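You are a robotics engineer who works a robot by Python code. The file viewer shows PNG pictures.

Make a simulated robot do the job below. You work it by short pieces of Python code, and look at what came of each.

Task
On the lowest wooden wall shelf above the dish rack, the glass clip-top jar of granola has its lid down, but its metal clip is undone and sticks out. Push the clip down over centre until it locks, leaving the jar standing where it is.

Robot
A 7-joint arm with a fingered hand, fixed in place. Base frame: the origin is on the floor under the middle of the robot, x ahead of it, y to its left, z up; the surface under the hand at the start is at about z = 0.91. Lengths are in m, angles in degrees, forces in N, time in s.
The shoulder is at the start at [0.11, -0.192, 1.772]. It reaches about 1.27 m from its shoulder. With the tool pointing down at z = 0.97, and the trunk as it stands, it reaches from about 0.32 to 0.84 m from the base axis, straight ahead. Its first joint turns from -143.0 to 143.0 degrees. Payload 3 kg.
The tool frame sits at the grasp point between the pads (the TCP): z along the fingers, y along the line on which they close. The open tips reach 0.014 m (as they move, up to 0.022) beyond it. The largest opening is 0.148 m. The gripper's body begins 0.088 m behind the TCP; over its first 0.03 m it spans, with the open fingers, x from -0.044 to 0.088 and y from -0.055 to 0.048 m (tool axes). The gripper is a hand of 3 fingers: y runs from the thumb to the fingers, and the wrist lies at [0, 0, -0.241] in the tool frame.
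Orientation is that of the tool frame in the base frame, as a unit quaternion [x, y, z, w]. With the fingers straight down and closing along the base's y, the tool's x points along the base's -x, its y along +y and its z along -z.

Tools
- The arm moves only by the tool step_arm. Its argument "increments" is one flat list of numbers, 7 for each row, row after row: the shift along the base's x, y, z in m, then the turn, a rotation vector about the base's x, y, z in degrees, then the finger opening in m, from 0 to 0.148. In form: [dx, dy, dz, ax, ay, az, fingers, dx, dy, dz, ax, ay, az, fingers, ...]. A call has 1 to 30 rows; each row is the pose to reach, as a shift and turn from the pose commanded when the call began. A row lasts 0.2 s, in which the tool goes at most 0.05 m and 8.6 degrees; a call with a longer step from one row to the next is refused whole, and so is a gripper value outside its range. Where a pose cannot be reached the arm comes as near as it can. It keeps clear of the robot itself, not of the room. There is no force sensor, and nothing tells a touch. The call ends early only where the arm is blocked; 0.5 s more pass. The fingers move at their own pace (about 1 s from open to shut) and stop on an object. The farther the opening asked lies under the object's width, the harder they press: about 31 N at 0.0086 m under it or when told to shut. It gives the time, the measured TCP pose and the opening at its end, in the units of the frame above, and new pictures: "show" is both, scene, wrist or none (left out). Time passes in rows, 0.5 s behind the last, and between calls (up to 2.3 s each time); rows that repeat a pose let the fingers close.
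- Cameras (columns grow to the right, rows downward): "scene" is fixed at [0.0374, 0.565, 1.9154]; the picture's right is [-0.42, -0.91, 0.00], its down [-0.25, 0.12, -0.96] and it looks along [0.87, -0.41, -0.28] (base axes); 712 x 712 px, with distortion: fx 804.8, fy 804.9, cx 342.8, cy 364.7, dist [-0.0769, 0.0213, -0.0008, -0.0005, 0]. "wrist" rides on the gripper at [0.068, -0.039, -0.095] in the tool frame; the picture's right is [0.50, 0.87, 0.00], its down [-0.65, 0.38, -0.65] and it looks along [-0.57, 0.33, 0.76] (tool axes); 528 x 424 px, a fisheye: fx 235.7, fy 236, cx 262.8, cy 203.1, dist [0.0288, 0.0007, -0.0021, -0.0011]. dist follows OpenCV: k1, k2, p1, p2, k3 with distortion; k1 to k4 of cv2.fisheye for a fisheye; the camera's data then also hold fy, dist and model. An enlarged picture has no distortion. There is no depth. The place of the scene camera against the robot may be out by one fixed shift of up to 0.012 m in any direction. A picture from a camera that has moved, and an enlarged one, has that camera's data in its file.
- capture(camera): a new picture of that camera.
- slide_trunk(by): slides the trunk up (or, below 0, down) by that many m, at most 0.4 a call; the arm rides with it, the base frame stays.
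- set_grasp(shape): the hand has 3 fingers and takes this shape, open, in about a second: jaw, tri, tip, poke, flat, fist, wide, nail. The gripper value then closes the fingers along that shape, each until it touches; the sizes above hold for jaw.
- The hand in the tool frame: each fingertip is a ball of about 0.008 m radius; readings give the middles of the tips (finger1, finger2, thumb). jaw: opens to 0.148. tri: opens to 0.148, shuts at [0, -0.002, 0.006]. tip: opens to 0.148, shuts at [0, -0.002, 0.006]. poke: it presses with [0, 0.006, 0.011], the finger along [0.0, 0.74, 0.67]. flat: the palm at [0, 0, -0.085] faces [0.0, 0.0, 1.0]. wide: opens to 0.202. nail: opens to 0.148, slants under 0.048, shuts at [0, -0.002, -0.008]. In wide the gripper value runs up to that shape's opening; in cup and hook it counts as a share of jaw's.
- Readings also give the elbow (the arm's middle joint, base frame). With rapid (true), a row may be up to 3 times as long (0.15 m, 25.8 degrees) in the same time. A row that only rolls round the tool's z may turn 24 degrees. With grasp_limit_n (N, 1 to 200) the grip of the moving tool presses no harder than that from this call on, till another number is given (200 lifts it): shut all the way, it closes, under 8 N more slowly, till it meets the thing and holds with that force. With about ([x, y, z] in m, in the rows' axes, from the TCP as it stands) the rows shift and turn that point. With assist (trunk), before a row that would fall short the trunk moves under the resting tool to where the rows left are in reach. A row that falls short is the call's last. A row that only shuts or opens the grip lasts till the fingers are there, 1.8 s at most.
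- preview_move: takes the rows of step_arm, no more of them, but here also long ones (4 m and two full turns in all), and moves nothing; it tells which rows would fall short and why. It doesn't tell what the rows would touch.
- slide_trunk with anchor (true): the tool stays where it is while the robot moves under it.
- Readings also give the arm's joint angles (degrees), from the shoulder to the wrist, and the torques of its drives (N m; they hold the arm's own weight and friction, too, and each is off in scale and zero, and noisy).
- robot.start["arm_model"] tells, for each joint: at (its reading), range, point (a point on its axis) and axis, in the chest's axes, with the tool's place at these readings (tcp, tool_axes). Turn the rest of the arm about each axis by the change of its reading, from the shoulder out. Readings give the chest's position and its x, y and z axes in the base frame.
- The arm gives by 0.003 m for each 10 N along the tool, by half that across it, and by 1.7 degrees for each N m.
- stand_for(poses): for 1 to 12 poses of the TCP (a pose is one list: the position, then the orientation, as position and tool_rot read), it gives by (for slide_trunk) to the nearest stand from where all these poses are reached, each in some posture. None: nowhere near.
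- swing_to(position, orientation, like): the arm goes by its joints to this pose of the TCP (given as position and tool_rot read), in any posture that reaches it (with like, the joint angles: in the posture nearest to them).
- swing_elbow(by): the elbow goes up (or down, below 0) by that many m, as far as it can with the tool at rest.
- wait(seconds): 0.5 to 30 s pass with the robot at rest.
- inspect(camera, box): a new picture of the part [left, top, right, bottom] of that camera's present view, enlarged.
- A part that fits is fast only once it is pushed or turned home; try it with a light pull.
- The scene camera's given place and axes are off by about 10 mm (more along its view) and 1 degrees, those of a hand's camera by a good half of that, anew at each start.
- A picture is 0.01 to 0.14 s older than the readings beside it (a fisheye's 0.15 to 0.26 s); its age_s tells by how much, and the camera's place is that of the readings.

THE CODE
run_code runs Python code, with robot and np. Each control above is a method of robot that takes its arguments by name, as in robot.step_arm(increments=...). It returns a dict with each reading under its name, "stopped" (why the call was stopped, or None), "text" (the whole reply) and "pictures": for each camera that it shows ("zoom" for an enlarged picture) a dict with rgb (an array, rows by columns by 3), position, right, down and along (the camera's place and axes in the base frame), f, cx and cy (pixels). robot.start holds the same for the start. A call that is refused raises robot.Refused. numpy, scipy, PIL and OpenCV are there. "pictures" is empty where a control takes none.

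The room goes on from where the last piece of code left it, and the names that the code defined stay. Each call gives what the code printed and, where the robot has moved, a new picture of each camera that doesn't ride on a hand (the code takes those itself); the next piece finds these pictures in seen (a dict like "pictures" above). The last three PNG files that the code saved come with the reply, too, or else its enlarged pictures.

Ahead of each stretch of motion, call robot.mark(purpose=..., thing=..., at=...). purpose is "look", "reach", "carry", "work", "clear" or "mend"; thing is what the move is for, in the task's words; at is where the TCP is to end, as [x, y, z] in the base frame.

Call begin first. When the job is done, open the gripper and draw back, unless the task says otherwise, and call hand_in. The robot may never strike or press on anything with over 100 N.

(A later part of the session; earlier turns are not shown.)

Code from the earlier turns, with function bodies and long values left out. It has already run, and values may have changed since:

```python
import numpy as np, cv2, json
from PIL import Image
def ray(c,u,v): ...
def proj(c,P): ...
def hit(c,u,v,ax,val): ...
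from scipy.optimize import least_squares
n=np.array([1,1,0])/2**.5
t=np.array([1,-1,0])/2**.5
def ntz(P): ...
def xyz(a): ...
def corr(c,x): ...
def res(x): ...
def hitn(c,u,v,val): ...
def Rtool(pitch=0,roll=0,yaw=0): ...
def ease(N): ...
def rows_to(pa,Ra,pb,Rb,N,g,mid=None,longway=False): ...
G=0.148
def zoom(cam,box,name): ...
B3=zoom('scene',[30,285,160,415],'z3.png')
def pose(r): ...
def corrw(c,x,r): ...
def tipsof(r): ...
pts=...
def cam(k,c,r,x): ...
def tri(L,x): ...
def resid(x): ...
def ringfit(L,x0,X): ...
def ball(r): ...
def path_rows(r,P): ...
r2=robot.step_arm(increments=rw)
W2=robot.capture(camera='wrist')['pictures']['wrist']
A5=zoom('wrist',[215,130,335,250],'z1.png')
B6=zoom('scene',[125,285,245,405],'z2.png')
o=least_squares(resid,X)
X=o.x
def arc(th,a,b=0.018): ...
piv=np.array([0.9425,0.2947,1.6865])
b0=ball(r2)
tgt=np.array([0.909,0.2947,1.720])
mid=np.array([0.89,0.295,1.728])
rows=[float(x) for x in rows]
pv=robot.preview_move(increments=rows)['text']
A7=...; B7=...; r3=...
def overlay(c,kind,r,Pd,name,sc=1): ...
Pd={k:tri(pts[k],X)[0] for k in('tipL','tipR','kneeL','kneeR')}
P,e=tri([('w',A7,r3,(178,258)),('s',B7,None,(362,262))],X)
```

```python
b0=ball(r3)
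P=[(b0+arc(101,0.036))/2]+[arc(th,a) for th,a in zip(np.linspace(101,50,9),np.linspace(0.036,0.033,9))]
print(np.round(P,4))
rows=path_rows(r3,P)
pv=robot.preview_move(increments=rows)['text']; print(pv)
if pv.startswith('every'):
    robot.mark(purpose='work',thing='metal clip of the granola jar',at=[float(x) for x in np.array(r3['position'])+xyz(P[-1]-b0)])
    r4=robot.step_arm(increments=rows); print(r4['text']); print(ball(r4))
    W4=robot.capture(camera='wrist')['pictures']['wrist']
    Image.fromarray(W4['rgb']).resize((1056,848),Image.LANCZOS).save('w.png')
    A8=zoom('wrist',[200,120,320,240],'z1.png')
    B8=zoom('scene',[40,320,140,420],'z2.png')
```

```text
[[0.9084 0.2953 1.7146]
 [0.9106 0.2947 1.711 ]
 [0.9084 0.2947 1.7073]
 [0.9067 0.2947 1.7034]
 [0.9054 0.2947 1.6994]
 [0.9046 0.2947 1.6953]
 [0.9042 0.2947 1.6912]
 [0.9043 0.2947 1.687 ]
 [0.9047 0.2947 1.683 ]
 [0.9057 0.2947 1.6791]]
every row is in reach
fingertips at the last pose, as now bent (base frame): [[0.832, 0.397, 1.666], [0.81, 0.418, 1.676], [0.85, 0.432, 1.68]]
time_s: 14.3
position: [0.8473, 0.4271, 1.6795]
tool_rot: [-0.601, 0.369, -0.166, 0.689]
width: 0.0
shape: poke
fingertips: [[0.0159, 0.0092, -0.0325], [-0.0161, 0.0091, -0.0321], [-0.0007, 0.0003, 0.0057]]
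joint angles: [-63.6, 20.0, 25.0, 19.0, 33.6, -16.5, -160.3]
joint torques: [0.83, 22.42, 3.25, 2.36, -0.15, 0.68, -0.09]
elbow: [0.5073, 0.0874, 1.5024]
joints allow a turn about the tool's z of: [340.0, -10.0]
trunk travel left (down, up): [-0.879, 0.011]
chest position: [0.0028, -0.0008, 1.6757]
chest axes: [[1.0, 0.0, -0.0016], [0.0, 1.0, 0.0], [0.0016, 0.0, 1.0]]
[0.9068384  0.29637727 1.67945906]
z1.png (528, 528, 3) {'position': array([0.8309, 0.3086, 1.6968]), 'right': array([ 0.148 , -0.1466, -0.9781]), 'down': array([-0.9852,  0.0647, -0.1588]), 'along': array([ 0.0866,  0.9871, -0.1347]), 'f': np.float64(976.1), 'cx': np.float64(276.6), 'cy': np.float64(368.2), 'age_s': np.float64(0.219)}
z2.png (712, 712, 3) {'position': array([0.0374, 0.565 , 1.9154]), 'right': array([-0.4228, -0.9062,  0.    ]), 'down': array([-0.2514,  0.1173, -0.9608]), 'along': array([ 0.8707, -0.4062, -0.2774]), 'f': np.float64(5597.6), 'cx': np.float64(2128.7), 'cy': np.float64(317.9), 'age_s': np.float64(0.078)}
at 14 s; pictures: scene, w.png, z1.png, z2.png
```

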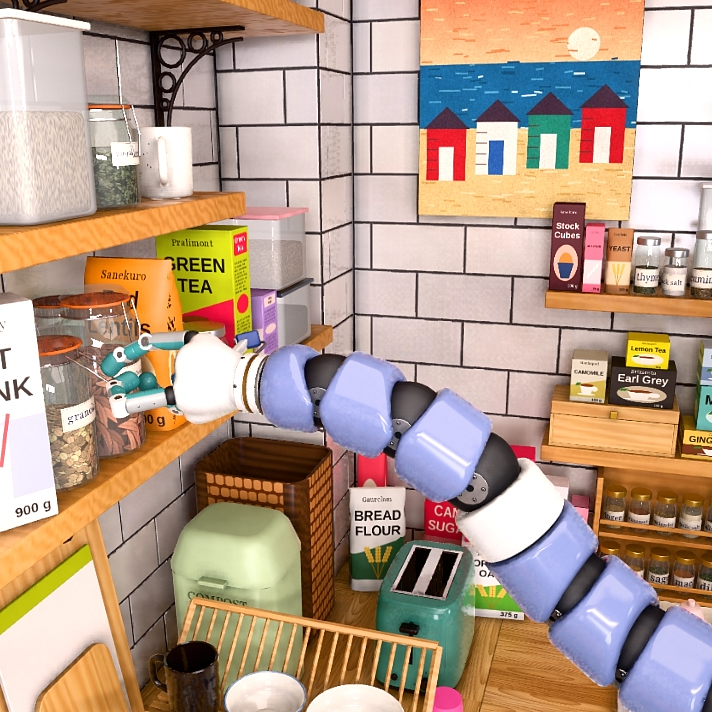

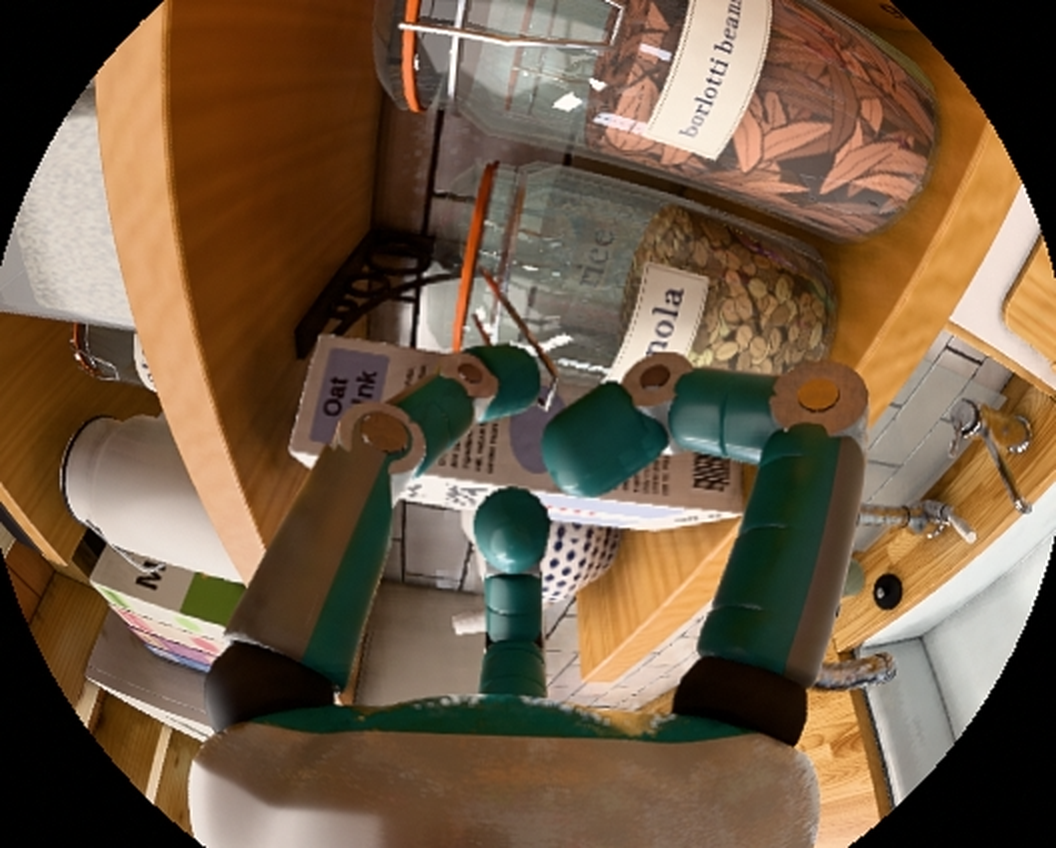

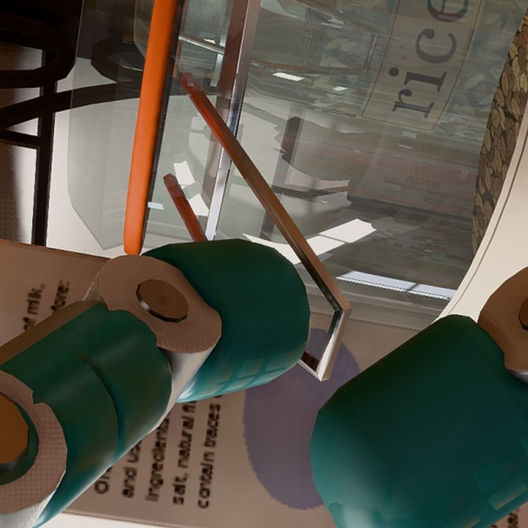

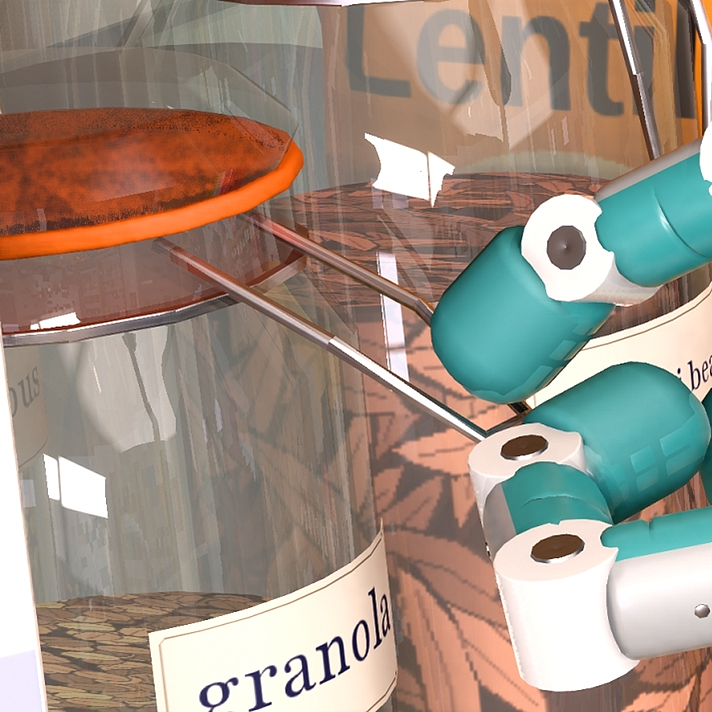

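```python
Wc=corrw(A8,X[6:],r4)
def hitt(c,u,v,val):
    d=ray(c,u,v); return c['position']+d*(val-c['position']@t)/(d@t)
Bc=corr(B8,X[:6])
print('tipR',ntz(hitt(Wc,347,309,0.3009)),'tipL',ntz(hitt(Wc,323,377,0.2883)))
print('kneeR',ntz(hitt(Wc,262,190,0.3052)),ntz(hitt(Bc,418,305,0.3052)),'kneeL',ntz(hitt(Bc,332,343,0.2852)))
for k,L in {'rootR':[('w',A8,r4,(185,78)),('s',B8,None,(243,216))],'rootL':[('w',A8,r4,(169,178)),('s',B8,None,(158,242))],'glab':[('w',W4,r4,(0,0)),('s',B8,None,(150,632))]}.items():
    if k!='glab': P,e=tri(L,X); print(k,ntz(P).round(4),round(np.linalg.norm(e)*1000,2))
print('label corner predicted',proj(Bc,tri(pts['glabT'],X)[0]),'seen (150,632)')
# pivot from the open and the present place of the tip and knee
o_tip=np.array([0.9024,1.7028]); o_kn=np.array([0.9288,1.697])
c_tip=((ntz(hitt(Wc,347,309,0.3009))+ntz(hitt(Wc,323,377,0.2883)))/2)[[0,2]]; c_kn=((ntz(hitt(Bc,418,305,0.3052))+ntz(hitt(Bc,332,343,0.2852)))/2)[[0,2]]
za=lambda v:v[0]+1j*v[1]
q=(za(c_tip)-za(c_kn))/(za(o_tip)-za(o_kn)); print(abs(q),np.degrees(np.angle(q))); q/=abs(q)
mo=(za(o_tip)+za(o_kn))/2; mc=(za(c_tip)+za(c_kn))/2; print('pivot',(mc-q*mo)/(1-q))
```

```text
tipR [0.90096339 0.3009     1.66837267] tipL [0.90177754 0.2883     1.66835814]
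kneeR [0.91926873 0.3052     1.68066634] [0.92489691 0.3052     1.68367193] kneeL [0.92615304 0.2852     1.68322551]
rootR [0.9538 0.3037 1.6948] 1.71
rootL [0.9546 0.2844 1.6952] 2.45
label corner predicted [148.9078128  630.66998931] seen (150,632)
1.0535528735250843 44.37362334015728
pivot (0.9439396635928635+1.6852647945398522j)
at 14 s; pictures: none, as the robot has not moved
```

```python
b0=P[-1] if False else np.array([0.9062,0.2955,1.6793])  # mean of commanded and read fingertip place
P=[arc(th,a,0.016) for th,a in zip(np.linspace(53,16,9)[1:],np.linspace(0.0335,0.036,9)[1:])]
for q in P: q[1]=0.295
print(np.round(P,4))
rows=[float(x) for q in P for x in list(xyz(q-b0))+[0,0,0,G]]
pv=robot.preview_move(increments=rows)['text']; print(pv)
if pv.startswith('every'):
    robot.mark(purpose='work',thing='metal clip of the granola jar',at=[float(x) for x in np.array(r4['position'])+xyz(P[-1]-b0)])
    r5=robot.step_arm(increments=rows); print(r5['text']); print(ball(r5)); bc=P[-1]
    W5=robot.capture(camera='wrist')['pictures']['wrist']
    Image.fromarray(W5['rgb']).resize((1056,848),Image.LANCZOS).save('w.png')
    A9=zoom('wrist',[180,100,320,240],'z1.png')
    B9=zoom('scene',[40,320,140,420],'z2.png')
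```

```text
[[0.9066 0.295  1.676 ]
 [0.9073 0.295  1.6729]
 [0.9084 0.295  1.6699]
 [0.9096 0.295  1.6669]
 [0.9112 0.295  1.6641]
 [0.9129 0.295  1.6613]
 [0.915  0.295  1.6587]
 [0.9172 0.295  1.6563]]
every row is in reach
fingertips at the last pose, as now bent (base frame): [[0.839, 0.405, 1.643], [0.818, 0.426, 1.653], [0.857, 0.44, 1.657]]
time_s: 16.5
position: [0.8527, 0.4354, 1.6561]
tool_rot: [-0.601, 0.369, -0.166, 0.689]
width: 0.0
shape: poke
fingertips: [[0.0159, 0.0092, -0.0325], [-0.0161, 0.0091, -0.0321], [-0.0007, 0.0003, 0.0057]]
joint angles: [-64.9, 19.5, 25.2, 18.1, 34.0, -15.1, -161.4]
joint torques: [0.7, 23.38, 3.6, 3.97, -0.16, 1.04, -0.14]
elbow: [0.5064, 0.089, 1.4934]
joints allow a turn about the tool's z of: [340.0, -10.0]
trunk travel left (down, up): [-0.879, 0.011]
chest position: [0.003, -0.0004, 1.6779]
chest axes: [[1.0, 0.0, -0.0017], [0.0, 1.0, -0.0001], [0.0017, 0.0001, 1.0]]
[0.91652576 0.29432666 1.65605906]
z1.png (528, 528, 3) {'position': array([0.8384, 0.3149, 1.6746]), 'right': array([ 0.1483, -0.1454, -0.9782]), 'down': array([-0.9852,  0.0638, -0.1589]), 'along': array([ 0.0855,  0.9873, -0.1338]), 'f': np.float64(809.9), 'cx': np.float64(315.0), 'cy': np.float64(393.5), 'age_s': np.float64(0.207)}
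z2.png (712, 712, 3) {'position': array([0.0374, 0.565 , 1.9154]), 'right': array([-0.4228, -0.9062,  0.    ]), 'down': array([-0.2514,  0.1173, -0.9608]), 'along': array([ 0.8707, -0.4062, -0.2774]), 'f': np.float64(5597.6), 'cx': np.float64(2128.7), 'cy': np.float64(317.9), 'age_s': np.float64(0.067)}
at 16 s; pictures: scene, w.png, z1.png, z2.png
```

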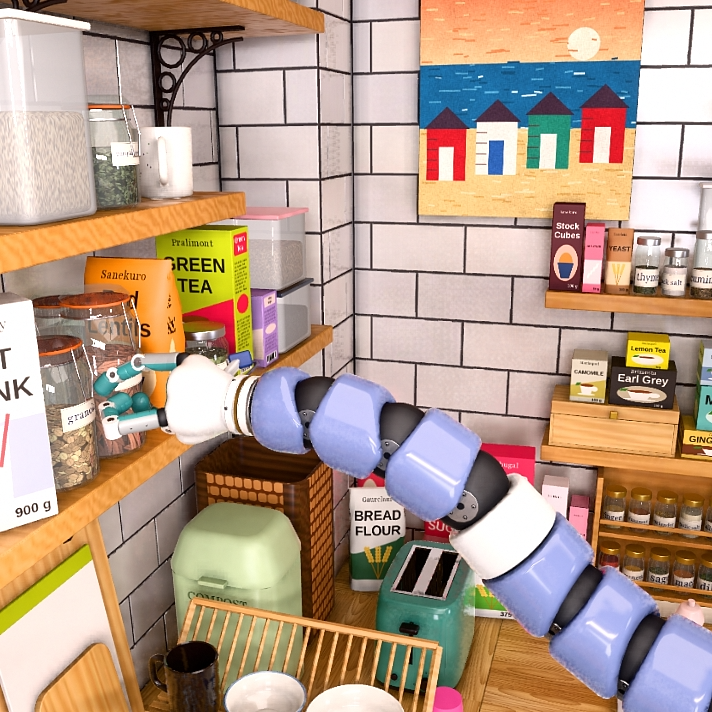

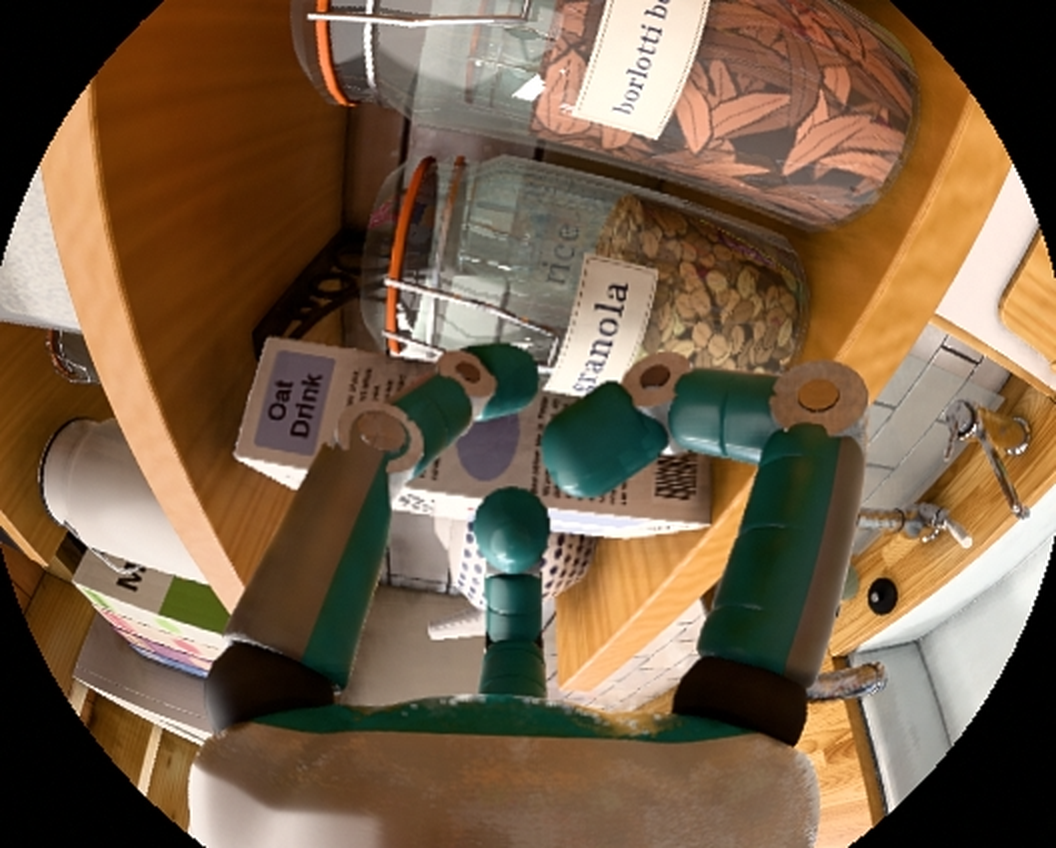

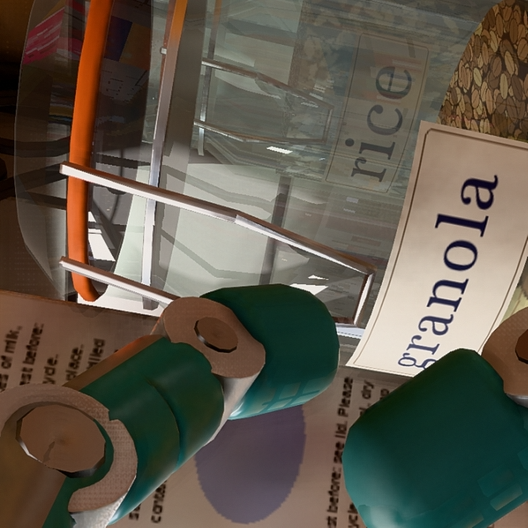

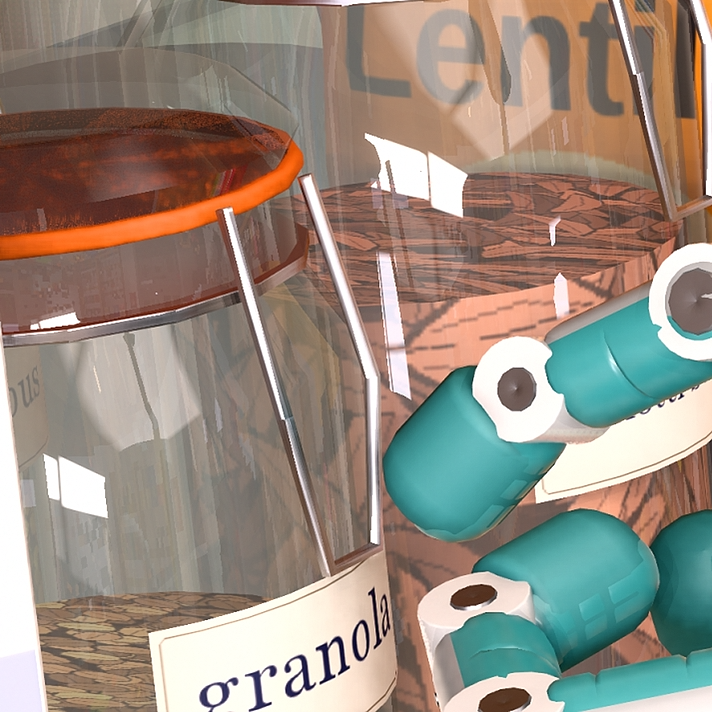

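```python
Bc=corr(B9,X[:6])
print('tipL',ntz(hitt(Bc,331,570,0.2883)),'tipR',ntz(hitt(Bc,378,549,0.3009)),'topL',ntz(hitt(Bc,226,211,0.2852)),'topR',ntz(hitt(Bc,307,178,0.3052)))
B3c=corr(B3,X[:6]); print('neighbour',ntz(hitt(B3c,572,357,0.386)),ntz(hitt(B3c,603,343,0.3987)),ntz(hitt(B3c,506,100,0.3825)))
tipn=ntz(hitt(Bc,331,570,0.2883))[0]
if tipn>0.931:
    d=xyz([-0.14,0.02,0.01])
    rows=[float(x) for s in ease(8) for x in list(d*s)+[0,0,0,G]]
    pv=robot.preview_move(increments=rows)['text']; print(pv)
    if pv.startswith('every'):
        robot.mark(purpose='clear',thing='granola jar',at=[float(x) for x in np.array(r5['position'])+d])
        r6=robot.step_arm(increments=rows); print(r6['text']); print(ball(r6))
        B10=zoom('scene',[0,290,200,510],'z1.png')
        A10=zoom('wrist',[190,40,380,230],'z2.png')
```

```text
tipL [0.93304259 0.2883     1.64584036] tipR [0.93356806 0.3009     1.64508653] topL [0.94235463 0.2852     1.7024721 ] topR [0.94245001 0.3052     1.7024672 ]
neighbour [0.93230973 0.386      1.67598172] [0.9325435  0.3987     1.67581782] [0.9405517  0.3825     1.73278173]
every row is in reach
fingertips at the last pose, as now bent (base frame): [[0.754, 0.292, 1.653], [0.733, 0.313, 1.663], [0.772, 0.327, 1.667]]
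time_s: 18.6
position: [0.7683, 0.3219, 1.6675]
tool_rot: [-0.601, 0.369, -0.166, 0.689]
width: 0.0
shape: poke
fingertips: [[0.0159, 0.0092, -0.0325], [-0.0161, 0.0091, -0.0321], [-0.0007, 0.0003, 0.0057]]
joint angles: [-48.8, 15.1, 29.5, 28.3, 40.7, -20.4, -137.2]
joint torques: [0.65, 20.55, 2.81, 1.33, -0.56, 0.89, -0.09]
elbow: [0.5129, -0.0524, 1.4799]
joints allow a turn about the tool's z of: [360.0, -40.0]
trunk travel left (down, up): [-0.879, 0.011]
chest position: [0.0023, -0.0006, 1.6696]
chest axes: [[1.0, 0.0, -0.0016], [0.0, 1.0, 0.0004], [0.0016, -0.0004, 1.0]]
[0.77658933 0.31490347 1.66745906]
z1.png (712, 712, 3) {'position': array([0.0374, 0.565 , 1.9154]), 'right': array([-0.4228, -0.9062,  0.    ]), 'down': array([-0.2514,  0.1173, -0.9608]), 'along': array([ 0.8707, -0.4062, -0.2774]), 'f': np.float64(2565.8), 'cx': np.float64(1139.3), 'cy': np.float64(240.9), 'age_s': np.float64(0.089)}
z2.png (528, 528, 3) {'position': array([0.7548, 0.2032, 1.6832]), 'right': array([ 0.1489, -0.1449, -0.9782]), 'down': array([-0.9852,  0.0637, -0.1593]), 'along': array([ 0.0854,  0.9874, -0.1333]), 'f': np.float64(517.0), 'cx': np.float64(194.4), 'cy': np.float64(463.7), 'age_s': np.float64(0.229)}
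at 19 s; pictures: scene, z1.png, z2.png
```

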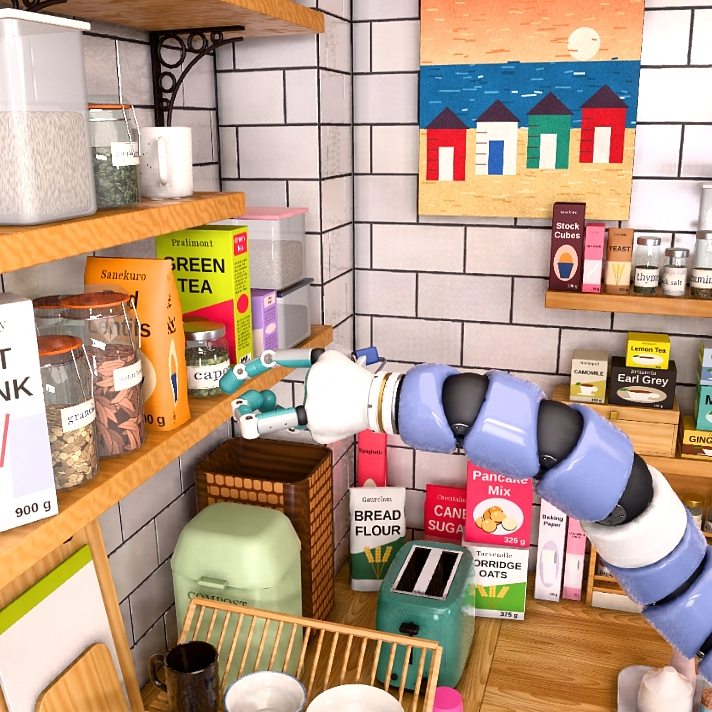

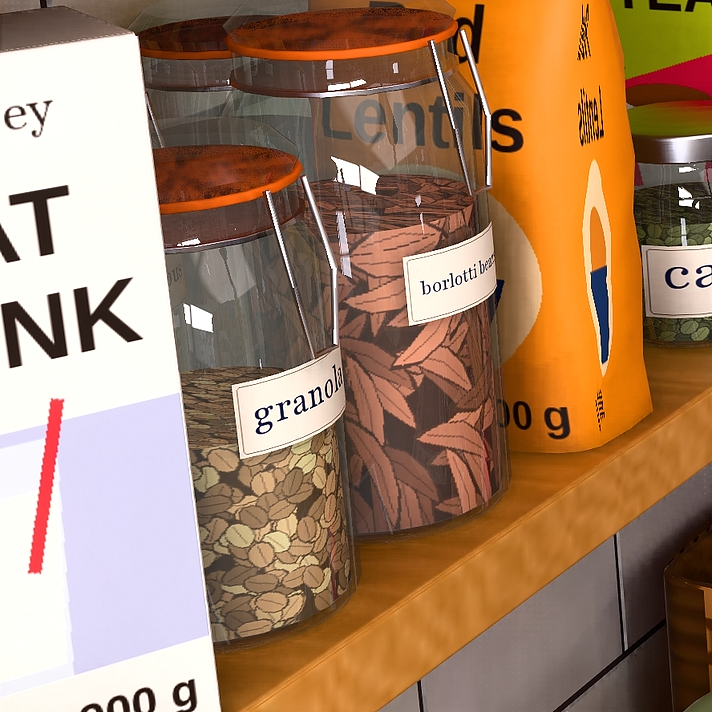

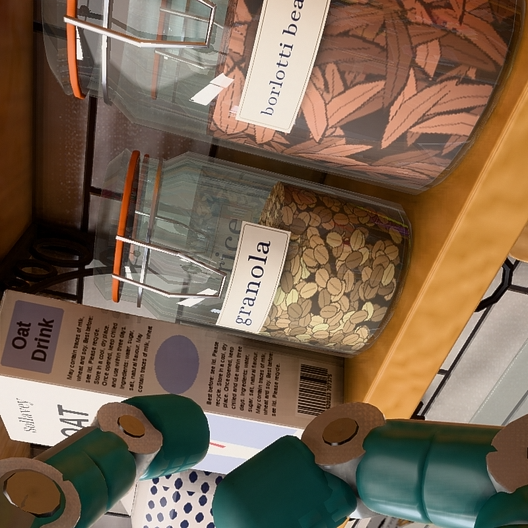

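```python
robot.mark(purpose='clear',thing='granola jar',at=[float(x) for x in r6['position']])
r7=robot.set_grasp(shape='jaw'); print(r7['width'],r7['position'],r7['stopped'])
B11=zoom('scene',[0,290,200,510],'z1.png')
```

```text
0.1466 [0.7685, 0.3217, 1.6677] None
z1.png (712, 712, 3) {'position': array([0.0374, 0.565 , 1.9154]), 'right': array([-0.4228, -0.9062,  0.    ]), 'down': array([-0.2514,  0.1173, -0.9608]), 'along': array([ 0.8707, -0.4062, -0.2774]), 'f': np.float64(2565.8), 'cx': np.float64(1139.3), 'cy': np.float64(240.9), 'age_s': np.float64(0.124)}
at 20 s; pictures: scene, z1.png
```

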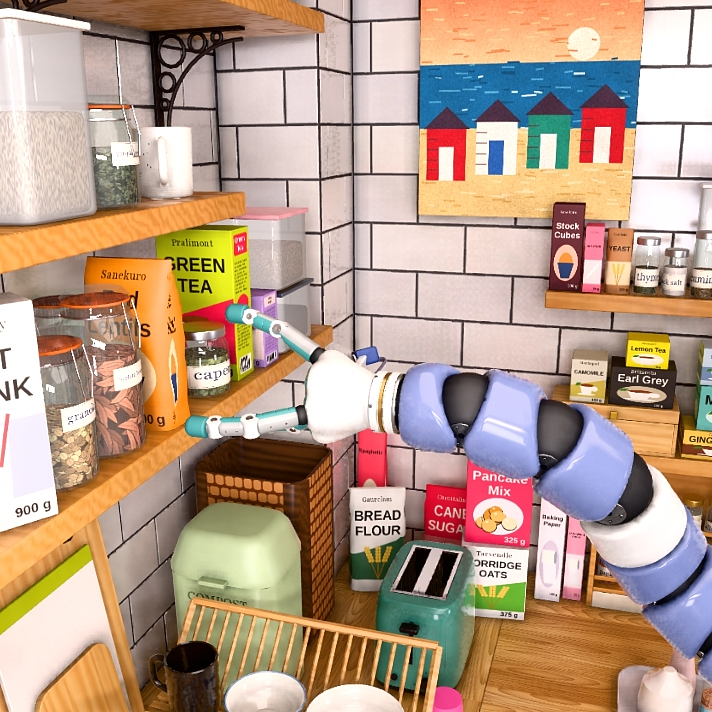

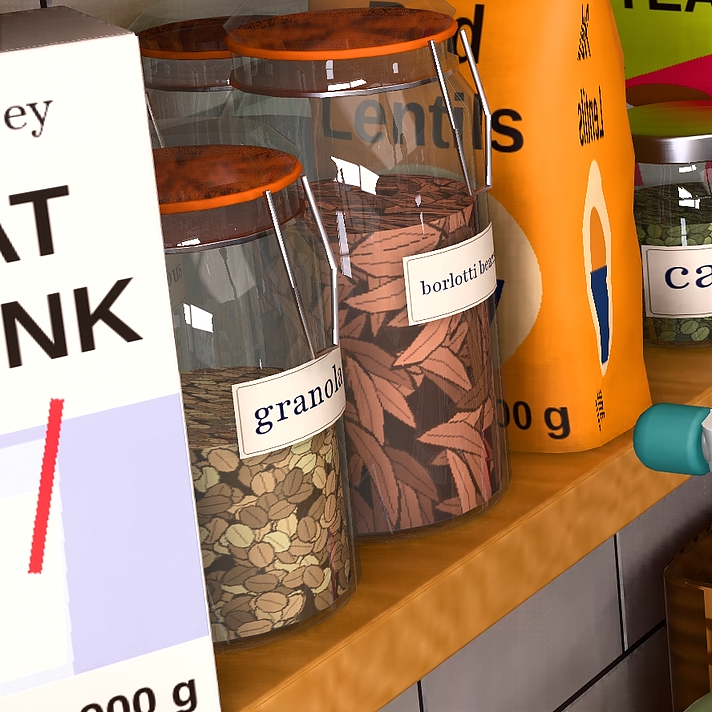

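Request:
hand_in()

```text
Handed in.
```

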